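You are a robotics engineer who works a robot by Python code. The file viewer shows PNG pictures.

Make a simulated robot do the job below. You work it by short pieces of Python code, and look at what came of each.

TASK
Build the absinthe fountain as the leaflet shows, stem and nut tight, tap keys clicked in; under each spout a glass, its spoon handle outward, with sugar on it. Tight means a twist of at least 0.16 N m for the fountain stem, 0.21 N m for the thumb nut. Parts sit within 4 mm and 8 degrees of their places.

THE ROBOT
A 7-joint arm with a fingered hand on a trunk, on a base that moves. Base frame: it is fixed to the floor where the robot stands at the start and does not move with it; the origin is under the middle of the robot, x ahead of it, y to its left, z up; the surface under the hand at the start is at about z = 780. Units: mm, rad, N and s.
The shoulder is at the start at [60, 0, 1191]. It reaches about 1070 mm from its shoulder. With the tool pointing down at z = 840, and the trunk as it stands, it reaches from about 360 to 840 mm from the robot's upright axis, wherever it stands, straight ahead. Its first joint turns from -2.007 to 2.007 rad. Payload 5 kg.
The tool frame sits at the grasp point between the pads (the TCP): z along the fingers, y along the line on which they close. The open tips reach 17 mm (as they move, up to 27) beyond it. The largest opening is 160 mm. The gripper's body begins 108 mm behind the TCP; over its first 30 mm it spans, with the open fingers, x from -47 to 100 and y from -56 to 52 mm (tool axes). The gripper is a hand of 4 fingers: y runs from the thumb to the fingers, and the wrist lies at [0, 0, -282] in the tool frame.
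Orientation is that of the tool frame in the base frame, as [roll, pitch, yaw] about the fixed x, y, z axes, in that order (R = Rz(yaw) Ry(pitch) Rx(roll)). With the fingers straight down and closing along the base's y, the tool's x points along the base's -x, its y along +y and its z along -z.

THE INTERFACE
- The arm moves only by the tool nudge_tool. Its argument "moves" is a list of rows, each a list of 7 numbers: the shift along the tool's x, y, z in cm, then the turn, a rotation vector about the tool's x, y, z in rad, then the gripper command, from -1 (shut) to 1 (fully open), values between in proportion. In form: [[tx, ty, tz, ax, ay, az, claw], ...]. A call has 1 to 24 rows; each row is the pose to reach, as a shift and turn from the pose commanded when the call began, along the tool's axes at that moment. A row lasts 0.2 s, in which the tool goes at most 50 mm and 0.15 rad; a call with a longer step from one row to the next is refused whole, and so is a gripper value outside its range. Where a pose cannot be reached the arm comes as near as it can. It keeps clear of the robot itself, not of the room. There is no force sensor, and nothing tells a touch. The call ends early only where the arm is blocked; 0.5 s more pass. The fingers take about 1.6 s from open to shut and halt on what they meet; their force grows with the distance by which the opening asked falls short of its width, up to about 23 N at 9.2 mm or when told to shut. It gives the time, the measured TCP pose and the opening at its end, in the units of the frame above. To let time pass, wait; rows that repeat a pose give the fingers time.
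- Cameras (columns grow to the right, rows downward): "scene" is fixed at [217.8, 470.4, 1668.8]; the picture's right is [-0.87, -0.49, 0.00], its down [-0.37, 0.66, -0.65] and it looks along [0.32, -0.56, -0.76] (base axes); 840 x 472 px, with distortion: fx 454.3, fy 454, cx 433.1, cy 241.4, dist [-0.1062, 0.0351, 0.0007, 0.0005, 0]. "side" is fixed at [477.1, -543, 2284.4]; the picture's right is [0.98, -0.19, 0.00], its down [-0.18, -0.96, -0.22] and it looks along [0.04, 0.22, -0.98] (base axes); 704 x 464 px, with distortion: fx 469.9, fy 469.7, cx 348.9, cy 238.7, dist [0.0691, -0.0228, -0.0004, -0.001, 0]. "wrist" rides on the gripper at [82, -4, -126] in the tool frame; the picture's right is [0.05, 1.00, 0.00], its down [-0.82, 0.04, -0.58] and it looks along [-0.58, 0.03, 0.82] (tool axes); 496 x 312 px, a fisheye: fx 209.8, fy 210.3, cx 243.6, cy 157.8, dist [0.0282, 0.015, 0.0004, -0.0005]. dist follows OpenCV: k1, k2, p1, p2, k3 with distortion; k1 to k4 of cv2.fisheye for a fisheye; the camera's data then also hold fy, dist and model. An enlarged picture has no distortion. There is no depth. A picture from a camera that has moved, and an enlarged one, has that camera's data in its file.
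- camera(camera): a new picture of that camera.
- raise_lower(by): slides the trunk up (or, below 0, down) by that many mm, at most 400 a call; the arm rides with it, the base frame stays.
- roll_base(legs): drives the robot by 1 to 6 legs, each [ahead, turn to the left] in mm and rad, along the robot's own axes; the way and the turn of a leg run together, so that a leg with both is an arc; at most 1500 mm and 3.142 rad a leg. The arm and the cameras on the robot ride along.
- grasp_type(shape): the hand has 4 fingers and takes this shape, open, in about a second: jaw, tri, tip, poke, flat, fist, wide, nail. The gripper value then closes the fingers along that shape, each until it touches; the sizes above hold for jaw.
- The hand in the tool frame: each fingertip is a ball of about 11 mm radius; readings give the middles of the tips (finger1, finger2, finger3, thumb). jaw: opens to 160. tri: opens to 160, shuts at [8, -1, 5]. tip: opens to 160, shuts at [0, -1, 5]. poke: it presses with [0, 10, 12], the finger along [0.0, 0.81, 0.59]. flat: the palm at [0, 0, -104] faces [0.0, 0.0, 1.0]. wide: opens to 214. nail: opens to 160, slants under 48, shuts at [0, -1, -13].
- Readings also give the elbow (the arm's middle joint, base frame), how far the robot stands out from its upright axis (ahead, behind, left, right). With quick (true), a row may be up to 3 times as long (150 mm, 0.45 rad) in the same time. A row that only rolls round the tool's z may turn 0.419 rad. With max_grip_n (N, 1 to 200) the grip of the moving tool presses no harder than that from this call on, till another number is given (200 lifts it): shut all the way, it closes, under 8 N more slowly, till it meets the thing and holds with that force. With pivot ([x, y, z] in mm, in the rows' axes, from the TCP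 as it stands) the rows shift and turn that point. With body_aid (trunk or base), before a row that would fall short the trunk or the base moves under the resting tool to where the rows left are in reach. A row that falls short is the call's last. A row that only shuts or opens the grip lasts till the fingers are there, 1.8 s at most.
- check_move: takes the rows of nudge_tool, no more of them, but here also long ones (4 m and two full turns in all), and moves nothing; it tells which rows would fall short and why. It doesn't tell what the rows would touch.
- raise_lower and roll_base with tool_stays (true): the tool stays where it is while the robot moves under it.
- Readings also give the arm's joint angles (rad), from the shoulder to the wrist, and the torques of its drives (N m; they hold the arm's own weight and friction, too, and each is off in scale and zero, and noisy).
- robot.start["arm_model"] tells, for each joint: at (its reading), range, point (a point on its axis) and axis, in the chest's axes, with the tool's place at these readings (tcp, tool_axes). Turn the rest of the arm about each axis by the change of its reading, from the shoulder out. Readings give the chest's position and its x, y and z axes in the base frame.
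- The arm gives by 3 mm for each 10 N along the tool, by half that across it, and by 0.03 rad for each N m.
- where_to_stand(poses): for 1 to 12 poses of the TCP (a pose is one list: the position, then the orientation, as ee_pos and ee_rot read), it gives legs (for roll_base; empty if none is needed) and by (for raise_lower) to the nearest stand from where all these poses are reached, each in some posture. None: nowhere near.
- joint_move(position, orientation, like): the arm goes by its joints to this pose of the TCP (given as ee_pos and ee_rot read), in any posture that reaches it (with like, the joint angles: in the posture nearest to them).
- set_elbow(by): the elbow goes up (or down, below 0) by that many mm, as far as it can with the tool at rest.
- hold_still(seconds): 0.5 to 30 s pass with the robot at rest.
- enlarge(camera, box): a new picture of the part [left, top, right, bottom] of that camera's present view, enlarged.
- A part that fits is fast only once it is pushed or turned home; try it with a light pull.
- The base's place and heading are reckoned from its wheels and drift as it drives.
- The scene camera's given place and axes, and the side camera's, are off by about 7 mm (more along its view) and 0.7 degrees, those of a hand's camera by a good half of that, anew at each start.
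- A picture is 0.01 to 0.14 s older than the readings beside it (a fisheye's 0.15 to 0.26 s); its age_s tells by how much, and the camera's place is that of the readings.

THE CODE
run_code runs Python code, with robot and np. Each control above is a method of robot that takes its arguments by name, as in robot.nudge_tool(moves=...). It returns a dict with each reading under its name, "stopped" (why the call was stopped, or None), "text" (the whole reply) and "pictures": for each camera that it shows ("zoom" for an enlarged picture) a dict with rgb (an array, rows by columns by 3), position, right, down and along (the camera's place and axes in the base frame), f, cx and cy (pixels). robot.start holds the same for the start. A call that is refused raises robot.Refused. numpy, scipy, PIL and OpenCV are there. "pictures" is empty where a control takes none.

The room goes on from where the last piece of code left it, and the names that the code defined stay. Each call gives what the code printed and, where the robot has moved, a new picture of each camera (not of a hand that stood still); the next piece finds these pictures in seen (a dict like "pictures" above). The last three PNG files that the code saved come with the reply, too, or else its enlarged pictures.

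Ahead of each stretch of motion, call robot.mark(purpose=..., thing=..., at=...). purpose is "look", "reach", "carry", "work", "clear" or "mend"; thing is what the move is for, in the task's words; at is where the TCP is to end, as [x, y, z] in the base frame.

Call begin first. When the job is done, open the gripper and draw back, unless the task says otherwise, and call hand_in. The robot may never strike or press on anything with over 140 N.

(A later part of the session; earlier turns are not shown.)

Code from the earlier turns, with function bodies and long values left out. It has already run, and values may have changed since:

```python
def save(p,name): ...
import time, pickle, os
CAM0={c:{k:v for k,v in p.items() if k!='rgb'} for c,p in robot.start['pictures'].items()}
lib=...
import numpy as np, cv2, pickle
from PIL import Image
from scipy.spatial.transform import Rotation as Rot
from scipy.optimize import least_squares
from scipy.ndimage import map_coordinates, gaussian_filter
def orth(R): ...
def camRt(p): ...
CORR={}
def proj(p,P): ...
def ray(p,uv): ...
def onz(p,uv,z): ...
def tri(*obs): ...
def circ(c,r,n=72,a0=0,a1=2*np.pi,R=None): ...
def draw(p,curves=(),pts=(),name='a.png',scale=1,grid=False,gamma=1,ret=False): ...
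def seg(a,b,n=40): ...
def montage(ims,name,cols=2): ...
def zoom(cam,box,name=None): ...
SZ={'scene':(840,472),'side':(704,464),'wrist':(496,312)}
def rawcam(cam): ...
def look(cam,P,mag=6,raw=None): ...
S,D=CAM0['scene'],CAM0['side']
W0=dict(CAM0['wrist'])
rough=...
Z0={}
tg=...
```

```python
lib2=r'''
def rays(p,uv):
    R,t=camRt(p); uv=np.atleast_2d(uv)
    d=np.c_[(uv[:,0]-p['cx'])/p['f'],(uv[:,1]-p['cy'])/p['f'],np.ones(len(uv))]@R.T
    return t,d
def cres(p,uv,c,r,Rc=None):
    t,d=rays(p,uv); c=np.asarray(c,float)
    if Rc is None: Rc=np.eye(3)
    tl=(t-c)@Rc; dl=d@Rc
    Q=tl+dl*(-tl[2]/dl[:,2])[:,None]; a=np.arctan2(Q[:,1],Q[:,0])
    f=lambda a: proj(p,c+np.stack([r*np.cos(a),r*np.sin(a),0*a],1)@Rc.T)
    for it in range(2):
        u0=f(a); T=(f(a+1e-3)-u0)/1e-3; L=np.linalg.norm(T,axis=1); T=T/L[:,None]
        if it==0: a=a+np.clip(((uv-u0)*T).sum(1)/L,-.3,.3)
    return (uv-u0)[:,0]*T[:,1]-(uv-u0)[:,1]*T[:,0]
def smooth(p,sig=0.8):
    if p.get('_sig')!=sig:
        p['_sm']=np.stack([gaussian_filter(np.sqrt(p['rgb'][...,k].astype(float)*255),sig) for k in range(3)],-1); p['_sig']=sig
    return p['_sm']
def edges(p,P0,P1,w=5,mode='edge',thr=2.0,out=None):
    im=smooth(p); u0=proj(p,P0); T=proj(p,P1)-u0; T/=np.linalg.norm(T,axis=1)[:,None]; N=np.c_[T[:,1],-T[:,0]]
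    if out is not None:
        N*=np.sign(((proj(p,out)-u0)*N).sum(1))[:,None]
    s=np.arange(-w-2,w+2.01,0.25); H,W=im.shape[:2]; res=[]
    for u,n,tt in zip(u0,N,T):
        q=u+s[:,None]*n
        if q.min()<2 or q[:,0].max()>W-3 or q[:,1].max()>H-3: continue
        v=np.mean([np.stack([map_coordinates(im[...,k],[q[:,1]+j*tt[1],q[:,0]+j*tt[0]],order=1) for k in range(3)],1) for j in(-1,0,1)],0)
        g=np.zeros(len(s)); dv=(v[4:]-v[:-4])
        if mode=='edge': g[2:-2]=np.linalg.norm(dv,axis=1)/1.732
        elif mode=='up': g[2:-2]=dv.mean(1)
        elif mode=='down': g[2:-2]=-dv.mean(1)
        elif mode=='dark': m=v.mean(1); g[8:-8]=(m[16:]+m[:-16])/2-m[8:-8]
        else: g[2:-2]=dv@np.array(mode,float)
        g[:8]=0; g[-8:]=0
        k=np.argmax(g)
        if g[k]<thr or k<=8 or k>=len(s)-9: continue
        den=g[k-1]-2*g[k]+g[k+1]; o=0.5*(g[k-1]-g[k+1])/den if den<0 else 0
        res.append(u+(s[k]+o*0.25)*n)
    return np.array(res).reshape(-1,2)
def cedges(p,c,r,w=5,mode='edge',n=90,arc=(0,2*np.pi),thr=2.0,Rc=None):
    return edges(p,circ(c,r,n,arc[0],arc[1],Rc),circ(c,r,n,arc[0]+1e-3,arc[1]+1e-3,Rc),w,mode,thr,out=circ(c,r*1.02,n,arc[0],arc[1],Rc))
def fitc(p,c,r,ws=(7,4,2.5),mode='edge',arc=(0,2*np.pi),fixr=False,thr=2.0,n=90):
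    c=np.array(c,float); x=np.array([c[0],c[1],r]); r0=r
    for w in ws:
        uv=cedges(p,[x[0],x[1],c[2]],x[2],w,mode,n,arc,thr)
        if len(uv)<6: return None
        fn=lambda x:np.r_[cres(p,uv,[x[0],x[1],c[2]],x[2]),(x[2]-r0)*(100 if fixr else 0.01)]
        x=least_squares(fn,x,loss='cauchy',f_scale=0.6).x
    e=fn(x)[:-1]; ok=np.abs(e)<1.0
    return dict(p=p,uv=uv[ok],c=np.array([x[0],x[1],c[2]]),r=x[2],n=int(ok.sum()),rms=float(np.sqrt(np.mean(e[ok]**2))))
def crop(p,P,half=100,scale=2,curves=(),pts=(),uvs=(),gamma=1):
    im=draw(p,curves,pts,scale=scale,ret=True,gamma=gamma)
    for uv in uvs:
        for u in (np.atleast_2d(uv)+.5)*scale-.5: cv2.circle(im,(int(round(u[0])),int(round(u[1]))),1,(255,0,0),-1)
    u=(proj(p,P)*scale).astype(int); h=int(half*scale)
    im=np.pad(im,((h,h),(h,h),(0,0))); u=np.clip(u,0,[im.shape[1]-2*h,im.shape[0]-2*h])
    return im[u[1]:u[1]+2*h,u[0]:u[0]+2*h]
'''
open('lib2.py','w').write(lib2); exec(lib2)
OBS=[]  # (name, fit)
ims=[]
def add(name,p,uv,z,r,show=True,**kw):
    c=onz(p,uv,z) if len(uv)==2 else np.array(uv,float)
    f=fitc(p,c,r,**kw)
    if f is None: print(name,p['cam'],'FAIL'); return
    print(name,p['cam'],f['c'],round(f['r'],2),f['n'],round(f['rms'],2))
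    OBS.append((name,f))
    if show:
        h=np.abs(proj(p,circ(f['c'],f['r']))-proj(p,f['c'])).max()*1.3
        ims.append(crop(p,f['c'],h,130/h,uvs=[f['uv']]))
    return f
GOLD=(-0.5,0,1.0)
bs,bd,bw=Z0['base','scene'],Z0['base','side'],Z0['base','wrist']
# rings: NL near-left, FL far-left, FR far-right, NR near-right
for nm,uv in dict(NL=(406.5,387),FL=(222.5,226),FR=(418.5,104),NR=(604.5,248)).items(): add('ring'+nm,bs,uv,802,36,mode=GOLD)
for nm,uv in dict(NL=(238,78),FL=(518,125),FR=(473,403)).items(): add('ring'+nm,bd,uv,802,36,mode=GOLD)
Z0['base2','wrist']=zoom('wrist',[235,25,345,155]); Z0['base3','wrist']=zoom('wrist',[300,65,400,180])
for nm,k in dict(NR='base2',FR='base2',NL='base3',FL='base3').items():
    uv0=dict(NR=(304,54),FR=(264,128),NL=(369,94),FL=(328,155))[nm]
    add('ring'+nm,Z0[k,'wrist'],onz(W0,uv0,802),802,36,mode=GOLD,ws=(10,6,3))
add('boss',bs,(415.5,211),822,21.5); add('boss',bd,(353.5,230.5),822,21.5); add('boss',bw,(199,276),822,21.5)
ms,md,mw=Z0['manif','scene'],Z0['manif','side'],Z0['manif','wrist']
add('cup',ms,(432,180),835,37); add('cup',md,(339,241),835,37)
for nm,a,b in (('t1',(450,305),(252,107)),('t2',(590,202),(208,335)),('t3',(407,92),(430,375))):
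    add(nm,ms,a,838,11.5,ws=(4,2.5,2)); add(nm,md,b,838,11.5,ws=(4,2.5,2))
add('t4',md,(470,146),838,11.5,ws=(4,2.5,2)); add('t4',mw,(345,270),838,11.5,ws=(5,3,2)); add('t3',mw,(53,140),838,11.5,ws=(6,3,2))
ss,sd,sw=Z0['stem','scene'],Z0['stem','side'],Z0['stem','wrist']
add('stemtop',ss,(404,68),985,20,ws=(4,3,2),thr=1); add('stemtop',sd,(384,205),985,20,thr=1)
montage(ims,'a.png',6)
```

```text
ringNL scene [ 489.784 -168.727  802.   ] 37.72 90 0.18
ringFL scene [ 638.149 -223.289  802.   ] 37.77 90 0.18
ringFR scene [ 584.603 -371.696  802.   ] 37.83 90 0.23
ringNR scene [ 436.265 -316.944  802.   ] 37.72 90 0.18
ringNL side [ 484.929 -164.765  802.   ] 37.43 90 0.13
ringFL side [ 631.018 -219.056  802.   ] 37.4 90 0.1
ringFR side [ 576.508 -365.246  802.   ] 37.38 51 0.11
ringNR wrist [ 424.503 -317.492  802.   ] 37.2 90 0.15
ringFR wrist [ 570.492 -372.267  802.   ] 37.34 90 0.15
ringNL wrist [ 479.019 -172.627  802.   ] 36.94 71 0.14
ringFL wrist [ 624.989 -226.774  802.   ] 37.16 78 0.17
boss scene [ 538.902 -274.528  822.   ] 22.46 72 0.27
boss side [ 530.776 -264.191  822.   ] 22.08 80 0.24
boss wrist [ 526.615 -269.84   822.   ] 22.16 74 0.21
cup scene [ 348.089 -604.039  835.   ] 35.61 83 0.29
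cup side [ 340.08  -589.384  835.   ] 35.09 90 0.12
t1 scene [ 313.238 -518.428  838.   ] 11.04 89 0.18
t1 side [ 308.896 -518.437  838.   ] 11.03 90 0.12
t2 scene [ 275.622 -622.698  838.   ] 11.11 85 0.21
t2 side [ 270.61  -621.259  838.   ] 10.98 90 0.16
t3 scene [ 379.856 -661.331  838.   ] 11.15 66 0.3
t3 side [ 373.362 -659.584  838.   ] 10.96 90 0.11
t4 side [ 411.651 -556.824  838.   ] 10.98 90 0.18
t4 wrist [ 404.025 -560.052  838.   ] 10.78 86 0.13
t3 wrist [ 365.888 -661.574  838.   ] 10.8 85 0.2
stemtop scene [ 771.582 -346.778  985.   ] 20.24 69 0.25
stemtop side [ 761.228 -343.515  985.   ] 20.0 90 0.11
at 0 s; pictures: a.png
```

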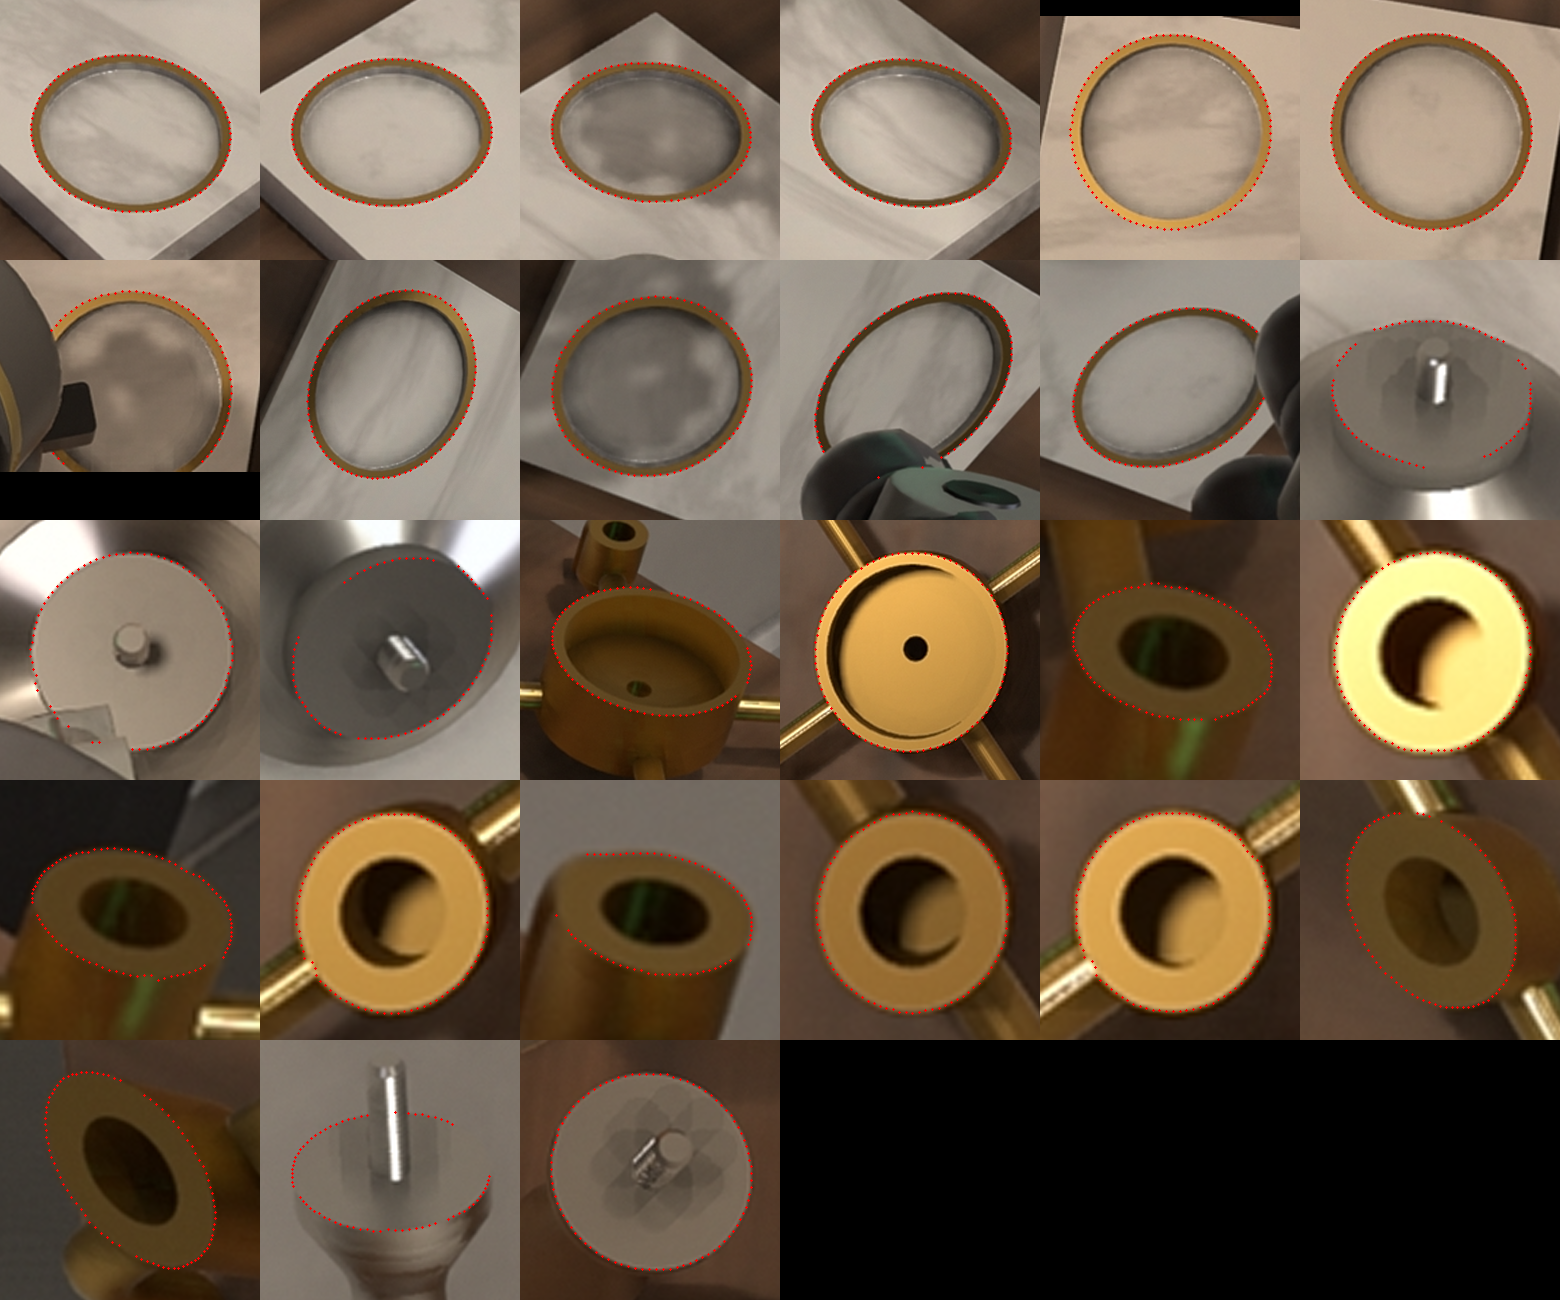

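```python
montage([draw(Z0[k,c],ret=True,grid=True,gamma=.8) for k in ('gC','res','gD') for c in ('scene','side')],'a.png',2)
montage([draw(Z0['spoons',c],ret=True,grid=True,scale=1.5) for c in ('scene','side')],'b.png',1)
montage([draw(Z0['hand',c],ret=True,grid=True) for c in ('scene','side')]+[draw(Z0[k,'wrist'],ret=True,grid=True) for k in('gA','gB')],'c.png',2)
```

```text
at 0 s; pictures: a.png, b.png, c.png
```

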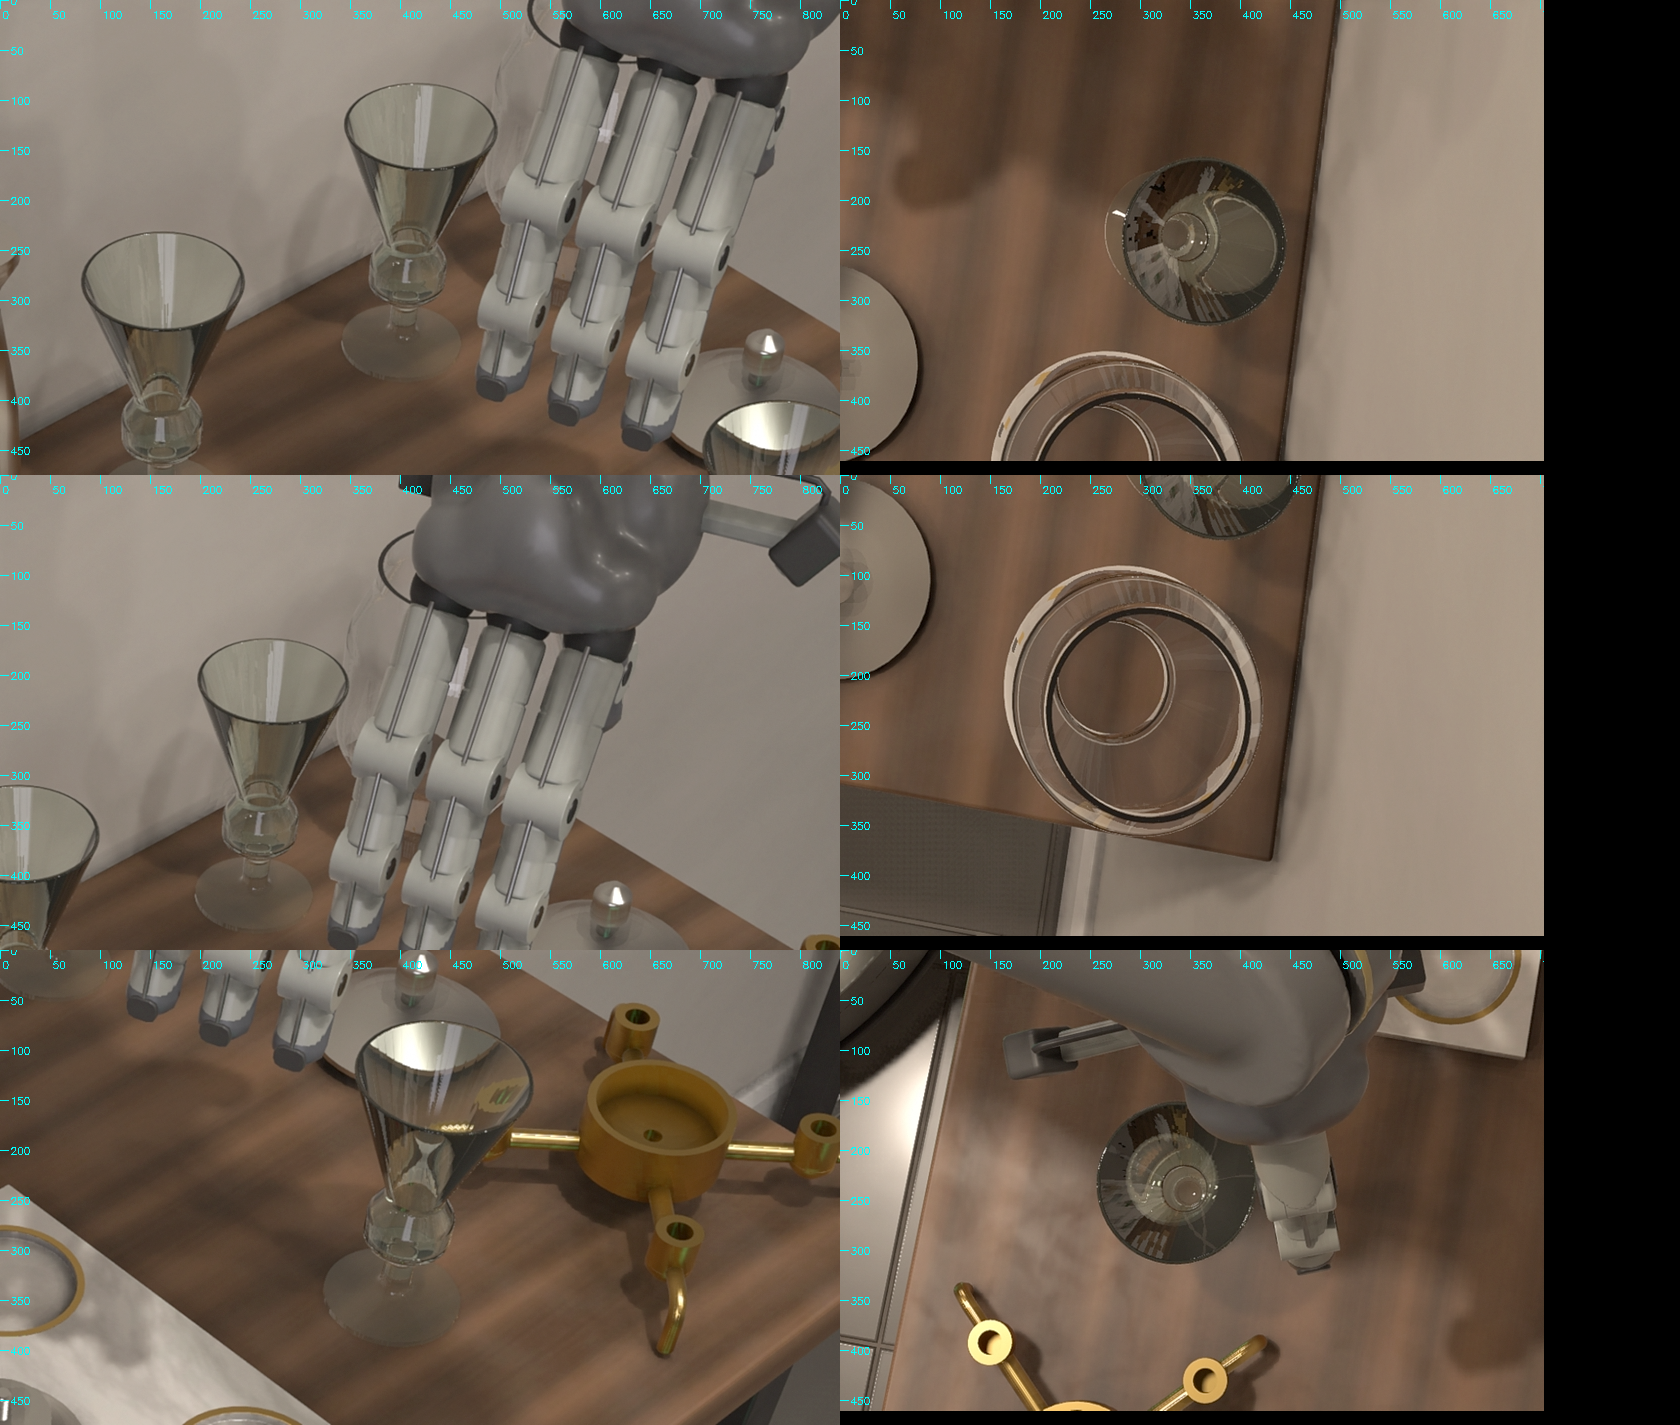

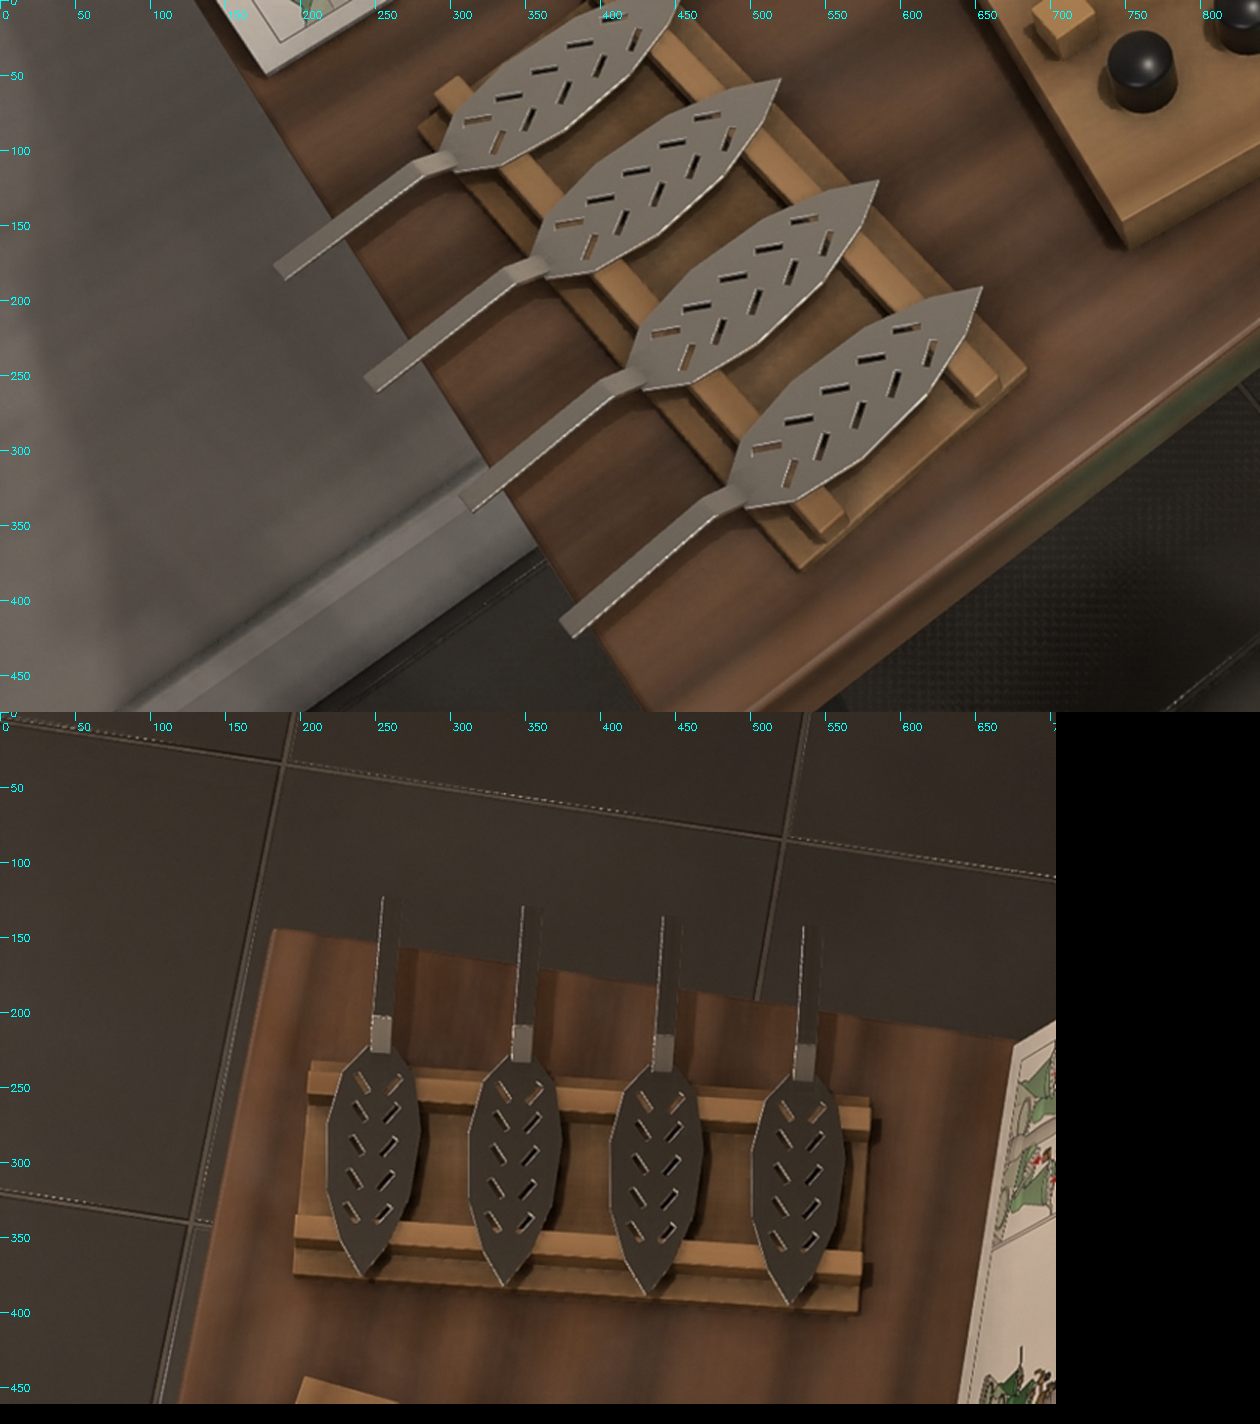

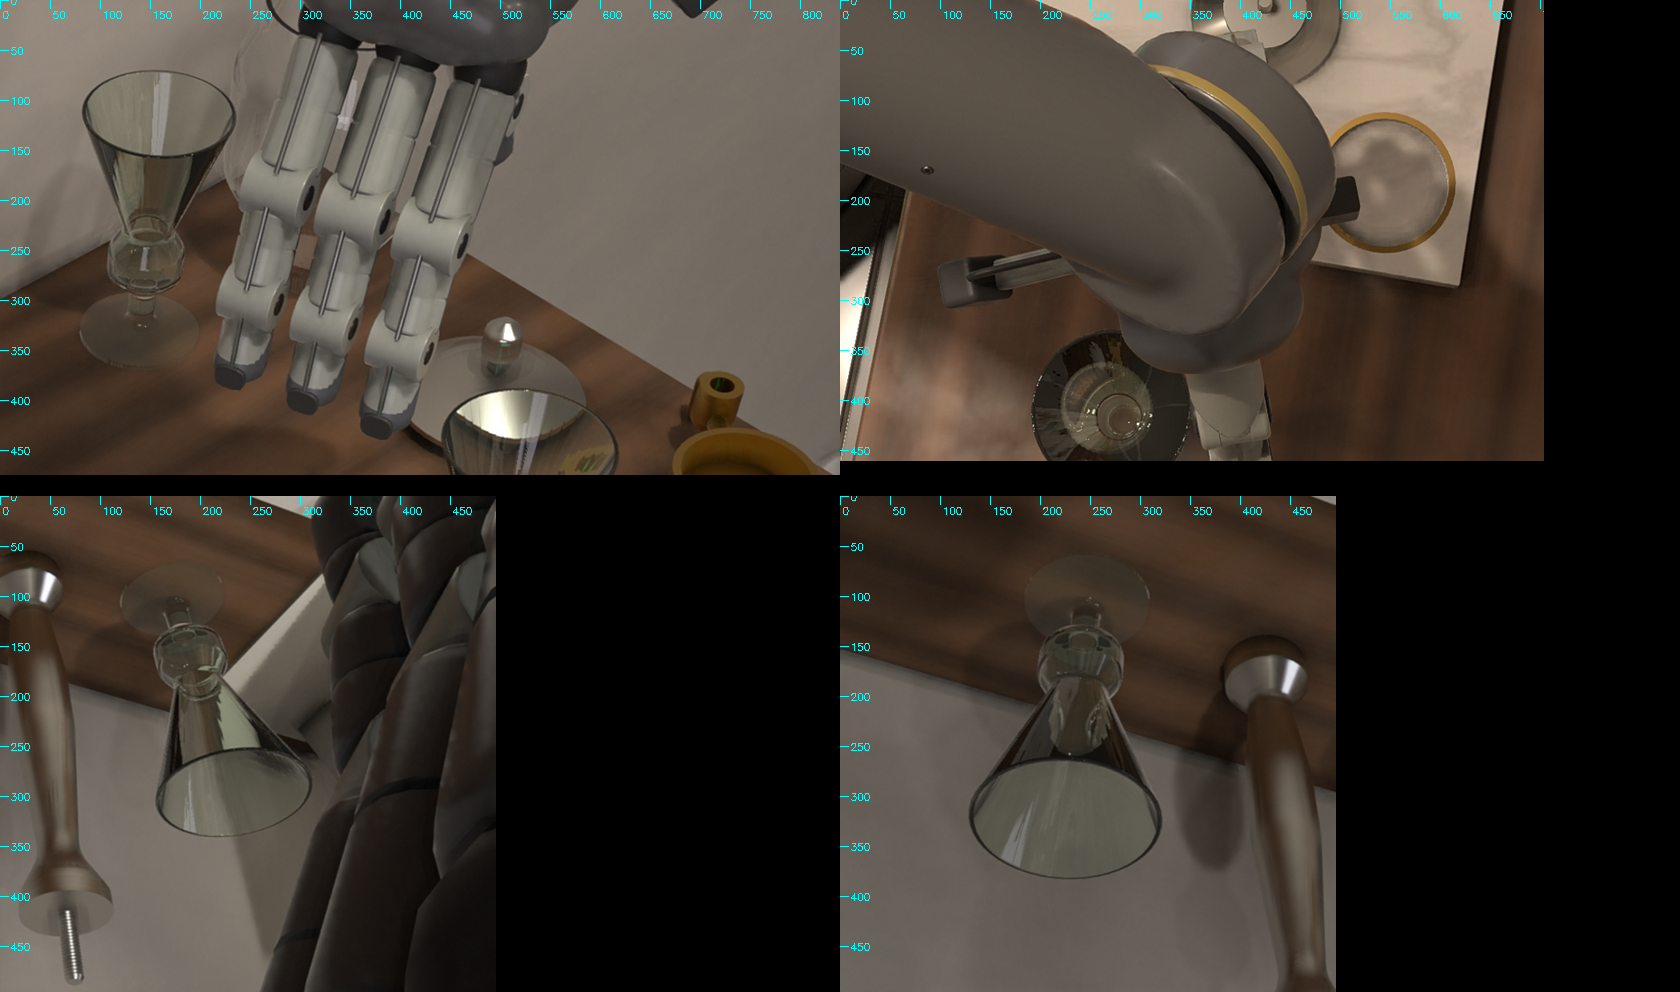

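```python
ims=[]
add('gA',ss,(269,304),922,39.5,mode='dark',ws=(5,3,2)); add('gB',ss,(596,107),922,39.5,mode='dark',ws=(5,3,2))
add('gC',Z0['gC','scene'],(421,127),922,39.5,mode='dark',ws=(5,3,2)); add('gD',Z0['gD','scene'],(445,126),922,39.5,mode='dark',ws=(5,3,2))
add('gA',Z0['gA','wrist'],(233,294),922,39.5,mode='dark',ws=(7,4,2)); add('gB',Z0['gB','wrist'],(226,320),922,39.5,mode='dark',ws=(7,4,2))
add('gD',Z0['gD','wrist'],(210,245),922,39.5,mode='dark',ws=(12,6,3))
add('gC_o',Z0['gC','side'],(363,242),922,40,ws=(4,3,2)); add('gD_o',Z0['gD','side'],(337,232),922,40,ws=(4,3,2))
add('gA_o',Z0['gA','side'],onz(D,(429,227),922),922,40,ws=(6,3,2)); add('gB_o',Z0['gB','side'],onz(D,(425,293),922),922,40,ws=(6,3,2))
add('resrim',Z0['res','side'],(309,240),930,48.5,mode='dark'); add('resrim',Z0['res','wrist'],(131,293),930,48.5,mode='dark',ws=(14,7,3))
add('lid',Z0['lid','side'],onz(D,(357,379),795),795,52,ws=(8,4,2)); add('lid',Z0['lid','wrist'],(289,256),795,52,ws=(10,5,2))
ts,td=Z0['tray','scene'],Z0['tray','side']
sps,spd=Z0['spoons','scene'],Z0['spoons','side']
f16=lambda x,y:((x+.5)/1.6-.5,(y+.5)/1.6-.5); f18=lambda x,y:((x+.5)/1.8-.5,(y+.5)/1.8-.5); f15=lambda x,y:((x+.5)/1.5-.5,(y+.5)/1.5-.5)
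PTS={'trayFL':[(ts,f16(177,182)),(td,f18(1057,309))],'trayNR':[(ts,f16(1282,482)),(td,f18(219,633))],
'trayNL':[(sps,f15(1123,222)),(td,f18(392,121))],'trayFR':[(bs,f15(97,506))],
'tip1':[(sps,f15(982,288)),(spd,f15(362,1275-712))],'tip2':[(sps,f15(878,181)),(spd,f15(504,1285-712))],'tip3':[(sps,f15(780,79)),(spd,f15(647,1296-712))],
'h1':[(sps,f15(574,638)),(spd,f15(383,897-712))],'h2':[(sps,f15(473,513)),(spd,f15(523,906-712))],'h3':[(sps,f15(378,392)),(spd,f15(663,916-712))],'h4':[(sps,f15(286,280)),(spd,f15(804,926-712))],
'baseFL':[(bs,f15(164,328)),(bd,f15(923,85))]}
del PTS['trayFR']
for k,o in PTS.items(): print(k,*tri(*o))
montage(ims,'a.png',5)
```

```text
gA scene [ 782.216 -247.621  922.   ] 38.21 68 0.58
gB scene [ 728.959 -441.079  922.   ] 38.28 79 0.47
gC scene [ 679.087 -618.894  922.   ] 38.37 79 0.48
gD scene [ 424.135 -465.314  922.   ] 37.94 67 0.49
gA wrist [ 762.168 -258.812  922.   ] 37.04 73 0.46
gB wrist [ 709.013 -445.958  922.   ] 37.47 68 0.49
gD wrist [ 411.728 -467.27   922.   ] 36.24 65 0.55
gC_o side [ 668.273 -614.601  922.   ] 37.95 66 0.42
gD_o side [ 418.183 -463.146  922.   ] 38.02 55 0.42
gA_o side [ 774.702 -249.103  922.   ] 38.13 66 0.31
gB_o side [ 719.44 -439.72  922.  ] 38.18 75 0.39
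resrim side [ 610.416 -718.806  930.   ] 44.95 83 0.45
resrim wrist [ 617.656 -746.152  930.   ] 48.42 69 0.27
lid side [ 482.311 -643.635  795.   ] 48.94 90 0.18
lid wrist [ 475.282 -650.587  795.   ] 49.23 86 0.31
trayFL [750.199  57.162 805.909] [1.86, 1.86]
trayNR [471.662  -0.952 806.881] [1.01, 1.01]
trayNL [554.769 158.942 804.592] [0.72, 0.72]
tip1 [583.683 198.592 798.744] [0.45, 0.45]
tip2 [636.22  184.739 799.014] [0.98, 0.98]
tip3 [688.905 170.563 798.923] [1.39, 1.39]
h1 [619.73  349.984 804.291] [0.24, 0.24]
h2 [672.23  336.333 804.278] [0.44, 0.44]
h3 [724.627 321.983 804.993] [0.83, 0.83]
h4 [777.601 308.362 804.485] [1.28, 1.28]
baseFL [ 693.23  -191.493  806.829] [2.47, 2.47]
at 0 s; pictures: a.png
```

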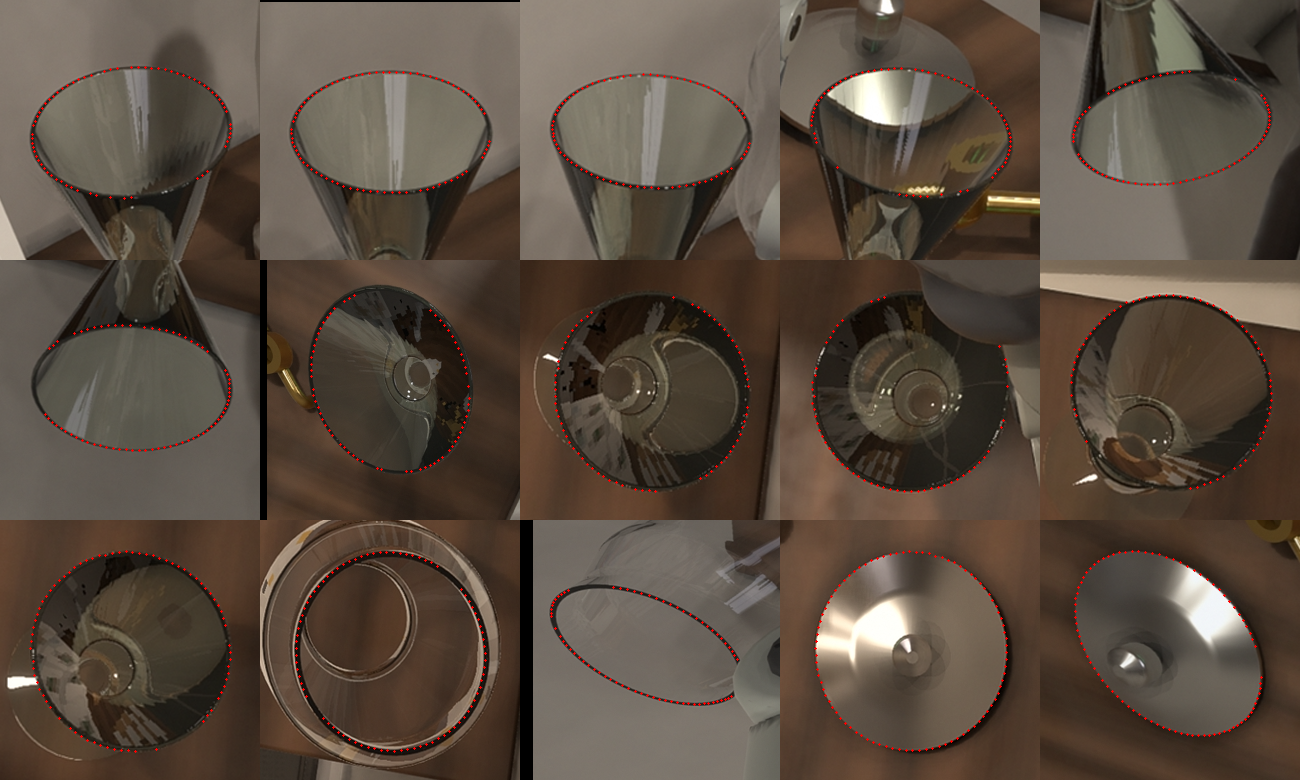

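```python
lib3=r'''
def camRt(p):
    R=p.get('_R')
    if R is None: R=p['_R']=orth(np.array([p['right'],p['down'],p['along']]).T)
    t=np.array(p['position'],float)
    for key in (p.get('cam'),p.get('pose')):
        c=CORR.get(key)
        if c is not None:
            t=t+R@c[:3]; R=R@Rot.from_rotvec(c[3:6]).as_matrix()
    b=BASEC.get(p.get('stand'))
    if b is not None:
        Rz=Rot.from_rotvec([0,0,b[2]]).as_matrix(); t=Rz@t+np.array([b[0],b[1],0]); R=Rz@R
    return R,t
BASEC={}
def BA(OBS,PTS,groups={},extra=None,freecams=('scene','side','wrist'),verbose=True,init=None):
    names=[]; x0=[]; idx={}
    def var(k,v):
        if k not in idx: idx[k]=len(x0); x0.append(v)
        return idx[k]
    poses=sorted({f['p'].get('pose') for n,f in OBS if f['p'].get('pose')}|{p.get('pose') for o in PTS.values() for p,uv in o if p.get('pose')})
    for c in list(freecams)+poses:
        for i in range(6): var((c,i),CORR.get(c,np.zeros(6))[i]*(1 if i<3 else 1000))
    def keys(n):
        b=n[:-2] if n.endswith('_o') else n
        g=next((g for g,m in groups.items() if b in m),b)
        return [(b,'x'),(b,'y'),(g,'z'),(g+('_o' if n!=b else ''),'r')]
    for n,f in OBS:
        for k,v in zip(keys(n),list(f['c'])+[f['r']]): var(k,v)
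    for n,o in PTS.items():
        P=tri(*o)[0]; g=next((g for g,m in groups.items() if n in m),n)
        for k,v in zip([(n,'x'),(n,'y'),(g,'z')],P): var(k,v)
    for c in ('scene','side','wrist'): var((c,'bias'),0.)
    def setc(x):
        for c in list(freecams)+poses:
            v=x[idx[c,0]:idx[c,0]+6].copy(); v[3:]/=1000; CORR[c]=v
    def get(x,n):
        if n in PTS:
            g=next((g for g,m in groups.items() if n in m),n); return np.array([x[idx[n,'x']],x[idx[n,'y']],x[idx[g,'z']]])
        return np.array([x[idx[k]] for k in keys(n)])
    def parts(x):
        setc(x); out=[]
        for n,f in OBS:
            v=get(x,n); uv=f['uv'][::3]
            out.append(cres(f['p'],uv,v[:3],v[3])/(max(f['rms'],0.2)*3))
        for n,o in PTS.items():
            P=get(x,n); out.append(np.concatenate([proj(p,P)-np.array(uv) for p,uv in o])/0.8)
        return out
    def fn(x):
        out=parts(x)
        for c in freecams:
            s=np.array([2.5,2.5,3,5,5,5] if c=='wrist' else [5,5,8,8,8,8]); out.append(x[idx[c,0]:idx[c,0]+6]/s)
        for c in poses: out.append(x[idx[c,0]:idx[c,0]+6]/np.array([.5,.5,.5,1.5,1.5,1.5]))
        out.append(np.array([x[idx[c,'bias']] for c in ('scene','side','wrist')]))
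        if extra: out.append(extra(lambda n:get(x,n)))
        return np.concatenate(out)
    s=least_squares(fn,np.array(x0),x_scale='jac',max_nfev=25); x=s.x; pr=parts(x)
    cov=np.linalg.pinv(s.jac.T@s.jac); sd=np.sqrt(np.diag(cov))
    G={n:get(x,n) for n in [n for n,f in OBS]+list(PTS)}
    if verbose:
        for c in list(freecams)+poses: print(c,x[idx[c,0]:idx[c,0]+6],'+-',sd[idx[c,0]:idx[c,0]+6].round(1))
        for n in G: print(n,G[n].round(1),get(sd,n).round(1)[:3],[ (f['p']['cam'][:2],round(float(np.sqrt(np.mean(e**2))),1)) for (m,f),e in zip(OBS,pr) if m==n] if n not in PTS else pr[len(OBS)+list(PTS).index(n)].round(1))
    return G
'''
open('lib3.py','w').write(lib3); exec(lib3)
GROUPS={'ring':['ringNL','ringFL','ringFR','ringNR'],'tap':['t1','t2','t3','t4'],'glass':['gA','gB','gC','gD'],'tray':['trayFL','trayNR','trayNL'],'tip':['tip1','tip2','tip3'],'h':['h1','h2','h3','h4']}
t0=time.time(); G=BA(OBS,PTS,GROUPS); print(time.time()-t0)
```

```text
scene [ 1.171 -1.137  3.981 -7.032  8.884  5.183] +- [3.3 2.9 4.8 0.6 2.1 2.4]
side [ 1.291 -0.987 -4.266 -3.675 -5.434  1.72 ] +- [2.7 2.3 5.8 0.8 1.3 3.1]
wrist [ 0.481 -0.442  0.164  4.282  7.721  1.407] +- [2.2 2.2 2.6 0.7 1.9 2.6]
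ringNL [ 477.1 -167.4  800.1   37.4] [2.3 2.3 3.5] [('sc', 0.2), ('si', 0.4), ('wr', 0.4)]
ringFL [ 623.6 -222.1  800.1   37.4] [2.5 2.3 3.5] [('sc', 0.2), ('si', 0.2), ('wr', 0.3)]
ringFR [ 568.9 -368.6  800.1   37.4] [2.4 2.2 3.5] [('sc', 0.2), ('si', 0.2), ('wr', 0.2)]
ringNR [ 422.4 -313.9  800.1   37.4] [2.2 2.1 3.5] [('sc', 0.2), ('wr', 0.2)]
boss [ 523.  -268.1  825.1   22.1] [2.3 2.2 3.4] [('sc', 0.4), ('si', 0.4), ('wr', 0.5)]
cup [ 331.8 -593.4  836.3   35.2] [2.4 2.6 3.4] [('sc', 0.2), ('si', 0.2)]
t1 [ 299.2 -522.   828.3   11.1] [2.4 2.4 3.4] [('sc', 0.3), ('si', 0.3)]
t2 [ 260.5 -626.   828.3   11.1] [2.5 2.7 3.4] [('sc', 0.2), ('si', 0.3)]
t3 [ 364.3 -664.7  828.3   11.1] [2.5 2.8 3.4] [('sc', 0.3), ('si', 0.2), ('wr', 0.4)]
t4 [ 403.1 -560.9  828.3   11.1] [2.4 2.5 3.4] [('si', 0.3), ('wr', 0.3)]
stemtop [ 755.7 -346.3  980.9   20.1] [2.9 2.4 2.9] [('sc', 0.3), ('si', 0.2)]
gA [ 769.4 -251.2  915.2   37.6] [2.9 2.5 3.1] [('sc', 0.4), ('wr', 0.5)]
gB [ 714.  -442.9  915.2   37.6] [2.8 2.5 3.1] [('sc', 0.5), ('wr', 0.7)]
gC [ 662.4 -618.8  915.2   37.6] [2.8 2.8 3.1] [('sc', 0.5)]
gD [ 410.8 -466.1  915.2   37.6] [2.3 2.2 3.1] [('sc', 0.4), ('wr', 1.3)]
gC_o [ 662.4 -618.8  915.2   38.4] [2.8 2.8 3.1] [('si', 0.4)]
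gD_o [ 410.8 -466.1  915.2   38.4] [2.3 2.2 3.1] [('si', 0.6)]
gA_o [ 769.4 -251.2  915.2   38.4] [2.9 2.5 3.1] [('si', 0.3)]
gB_o [ 714.  -442.9  915.2   38.4] [2.8 2.5 3.1] [('si', 0.3)]
resrim [ 602.1 -721.7  941.7   44.8] [2.8 3.1 3. ] [('si', 0.6), ('wr', 0.7)]
lid [ 474.2 -648.2  791.3   49.2] [2.5 2.8 3.6] [('si', 0.3), ('wr', 0.3)]
trayFL [741.5  54.2 801.5] [3.1 3.1 3.5] [-0.3 -0.3 -0.6  0.1]
trayNR [463.   -2.4 801.5] [2.4 2.7 3.5] [-0.   0.3  0.3  0.4]
trayNL [546.6 157.1 801.5] [2.7 3.3 3.5] [-0.1 -0.2 -0.2 -0.1]
tip1 [575.6 196.5 795.8] [2.8 3.5 3.6] [-0.6 -0.1 -0.6  0.5]
tip2 [628.1 182.3 795.8] [2.9 3.5 3.6] [-0.1  0.1 -0.   0.2]
tip3 [680.6 167.9 795.8] [3.  3.5 3.6] [ 0.2 -0.1  0.  -0.3]
h1 [612.1 347.1 803.1] [3.2 4.1 3.6] [-0.2  0.  -0.1  0.3]
h2 [664.3 333.1 803.1] [3.3 4.1 3.6] [-0.4 -0.2 -0.4  0.3]
h3 [716.7 318.5 803.1] [3.4 4.1 3.6] [-0.2  0.3  0.   0.5]
h4 [769.2 304.6 803.1] [3.5 4.1 3.6] [ 0.2 -0.3 -0.1 -0.5]
baseFL [ 684.2 -194.5  799.5] [2.7 2.5 3.6] [-0.5 -0.1 -0.4  0.3]
15.544347286224365
at 0 s; pictures: none, as the robot has not moved
```

```python
def axview(p,c,z0,z1,hw,k=4,gamma=.8,prof=None):
    # resample picture onto vertical plane through axis c facing the camera; k px per mm
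    R,t=camRt(p); h=np.array([c[0]-t[0],c[1]-t[1],0.]); h/=np.linalg.norm(h); e=np.array([h[1],-h[0],0])
    s=np.arange(-hw,hw,1/k); z=np.arange(z1,z0,-1/k); SS,ZZ=np.meshgrid(s,z)
    P=np.array([c[0],c[1],0])+SS[...,None]*e+ZZ[...,None]*np.array([0,0,1.])
    uv=proj(p,P.reshape(-1,3)).reshape(len(z),len(s),2).astype(np.float32)
    im=cv2.remap(p['rgb'],uv[...,0],uv[...,1],cv2.INTER_CUBIC); im=(255*(im/255.)**gamma).astype(np.uint8)
    for zz in range(int(np.ceil(z0/10)*10),int(z1),10):
        y=int(round((z1-zz)*k)); cv2.line(im,(0,y),(10,y),(0,255,255),1); cv2.putText(im,str(zz),(12,y+4),0,.35,(0,255,255),1)
        x=int(hw*k); cv2.line(im,(x-2,y),(x+2,y),(0,255,255),1)
    for ss_ in range(-int(hw//10*10),int(hw),10):
        x=int(round((ss_+hw)*k)); cv2.line(im,(x,0),(x,8),(0,255,255),1); cv2.putText(im,str(ss_),(x-8,20),0,.3,(0,255,255),1)
    for zz,r in (prof or []):
        Q=circ([c[0],c[1],zz],r,48); d=Q-t; lam=((np.array([c[0],c[1],0])-t)@h)/(d@h); Q=t+d*lam[:,None]
        for q in Q: cv2.circle(im,(int(round(((q-[c[0],c[1],0])@e+hw)*k)),int(round((z1-q[2])*k))),0,(0,255,0),1)
    return im
st=G['stemtop']
Z0['stem2','scene']=zoom('scene',[330,108,480,193])
montage([axview(Z0['stem2','scene'],st,750,1030,45),axview(sw,st,750,1030,45),axview(ss,G['gB'],740,980,55),axview(Z0['gB','wrist'],G['gB'],740,980,55)],'a.png',4)
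Z0['boss','scene']=look('scene',G['boss'][:3],8); Z0['boss','wrist']=look('wrist',G['boss'][:3],8,raw=W0)
montage([axview(Z0['boss','scene'],G['boss'],750,870,50,5),axview(Z0['boss','wrist'],G['boss'],730,870,50,5),axview(ms,G['cup'],760,880,60,5)],'b.png',3)
```

```text
at 0 s; pictures: a.png, b.png
```

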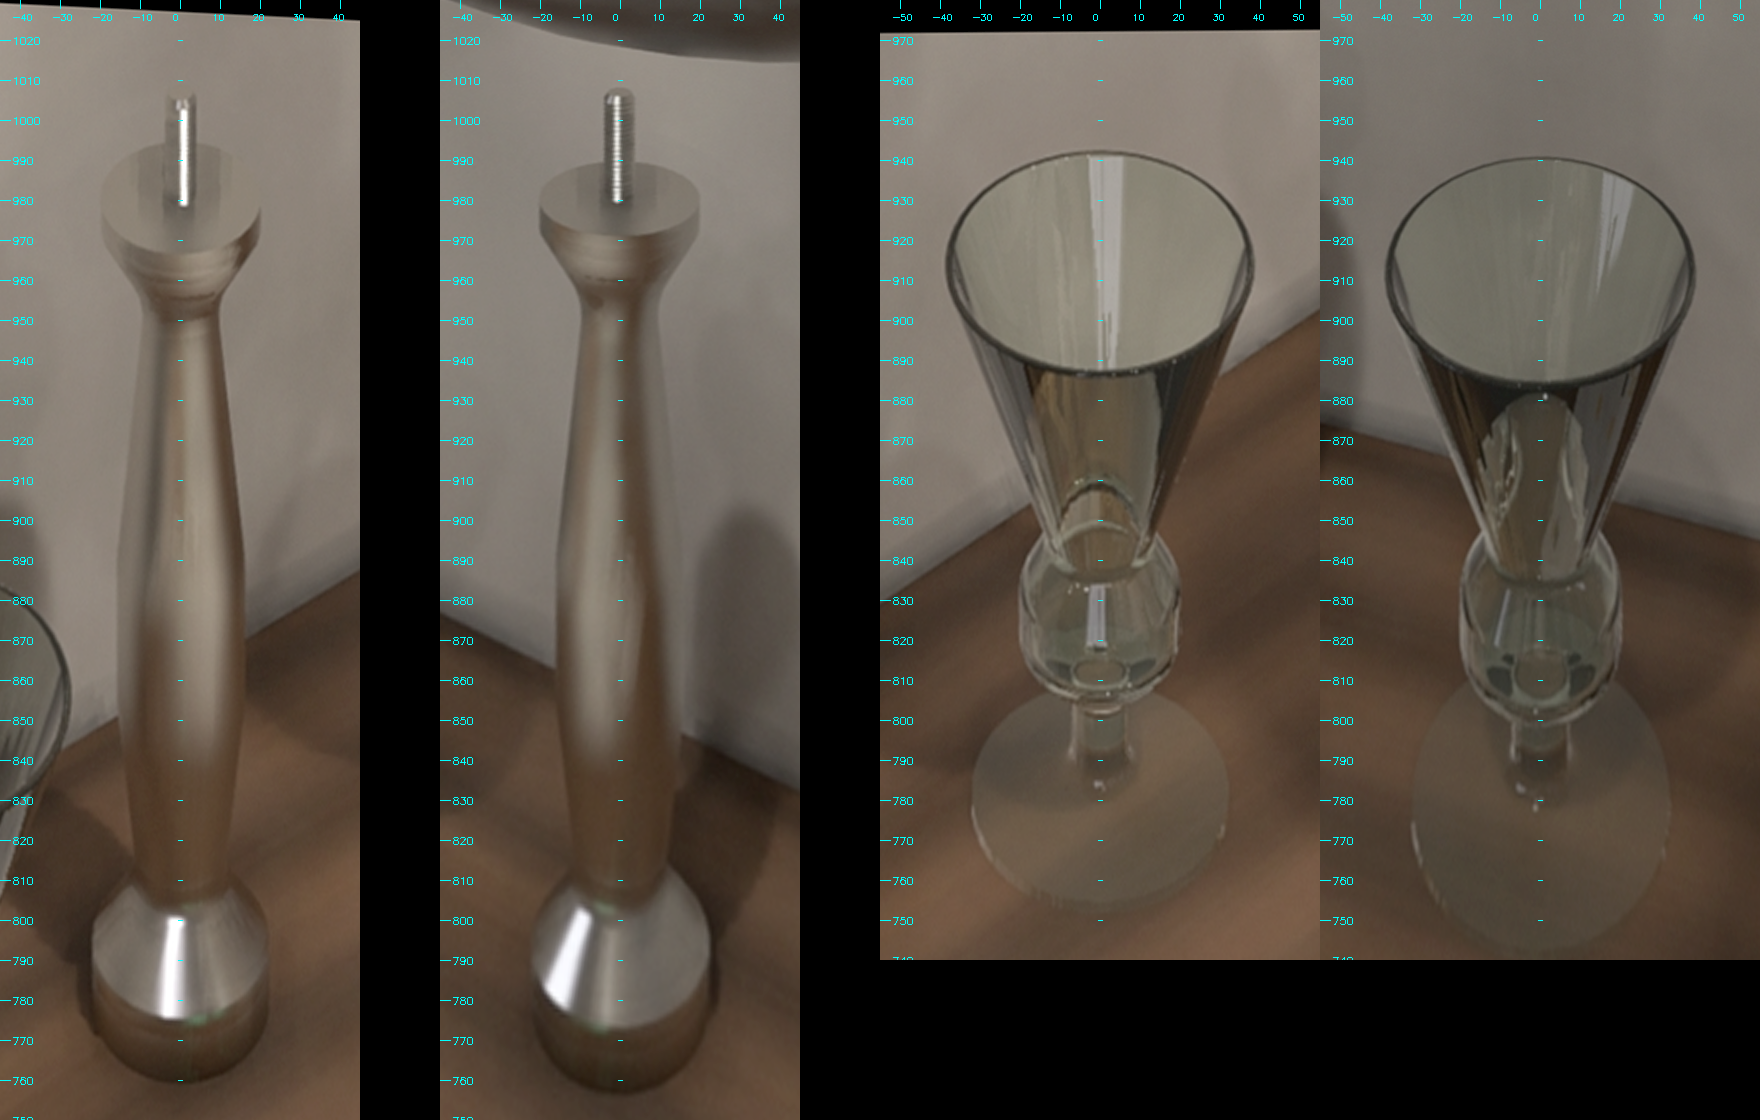

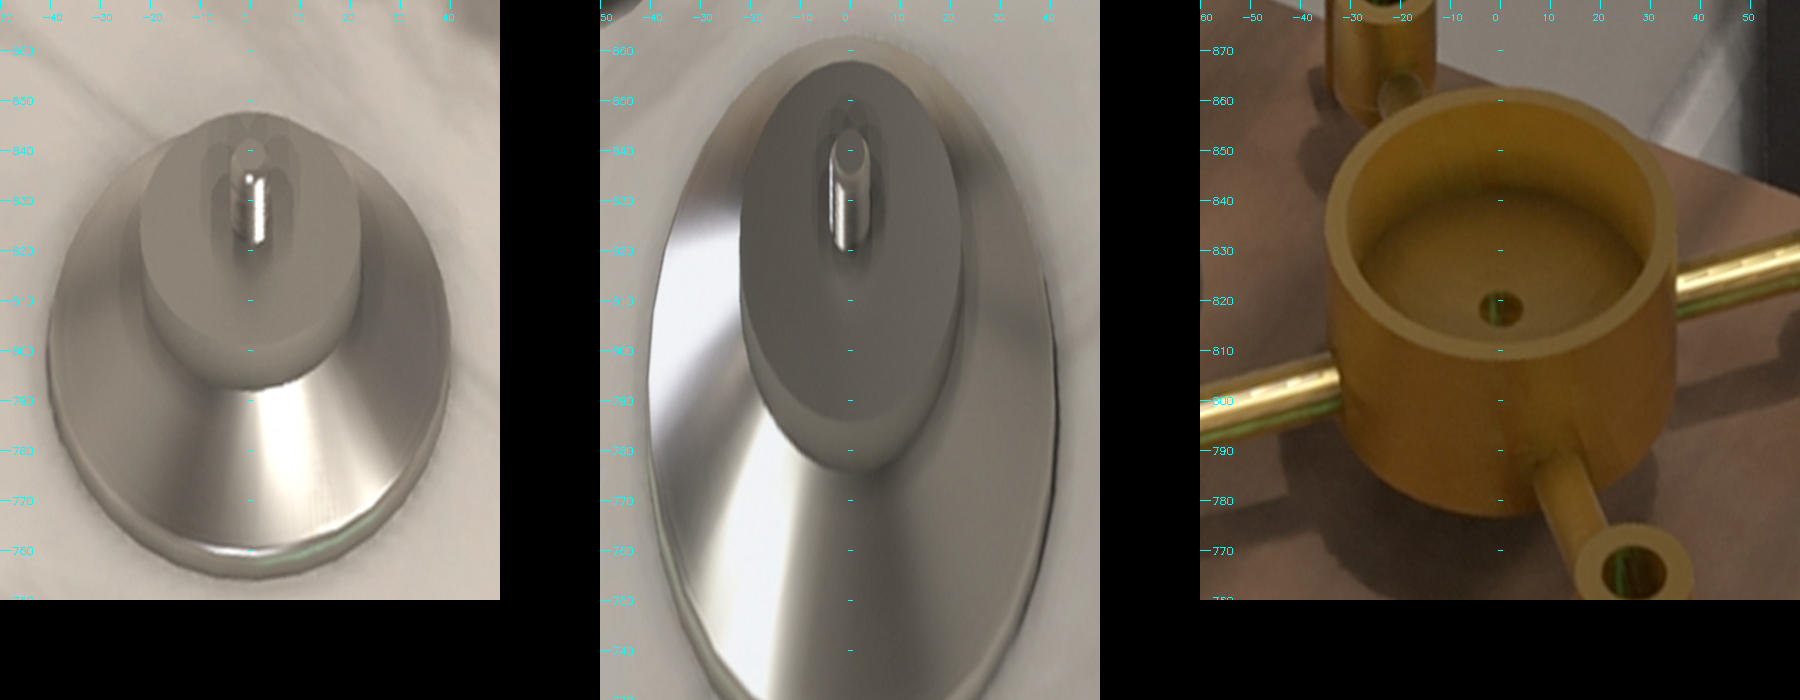

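```python
Z0['a','scene']=zoom('scene',[450,0,630,165]); Z0['a','side']=zoom('side',[285,240,400,345])
Z0['b','scene']=zoom('scene',[15,100,135,195]); Z0['b','side']=zoom('side',[470,0,560,60])
Z0['c','side']=zoom('side',[360,395,470,464]); Z0['c','scene']=zoom('scene',[130,380,270,472])
montage([draw(Z0[k,c],ret=True,grid=True,gamma=.75) for k in ('a','b','c') for c in ('scene','side')],'a.png',2)
Z0['d','scene']=zoom('scene',[150,110,400,335]); Z0['d','side']=zoom('side',[380,45,500,230]); Z0['e','side']=zoom('side',[0,0,320,330]); Z0['e','scene']=zoom('scene',[460,170,840,472])
montage([draw(Z0[k,c],ret=True,grid=True,gamma=.75) for k in ('d','e') for c in ('scene','side')],'b.png',2)
```

```text
at 0 s; pictures: a.png, b.png
```

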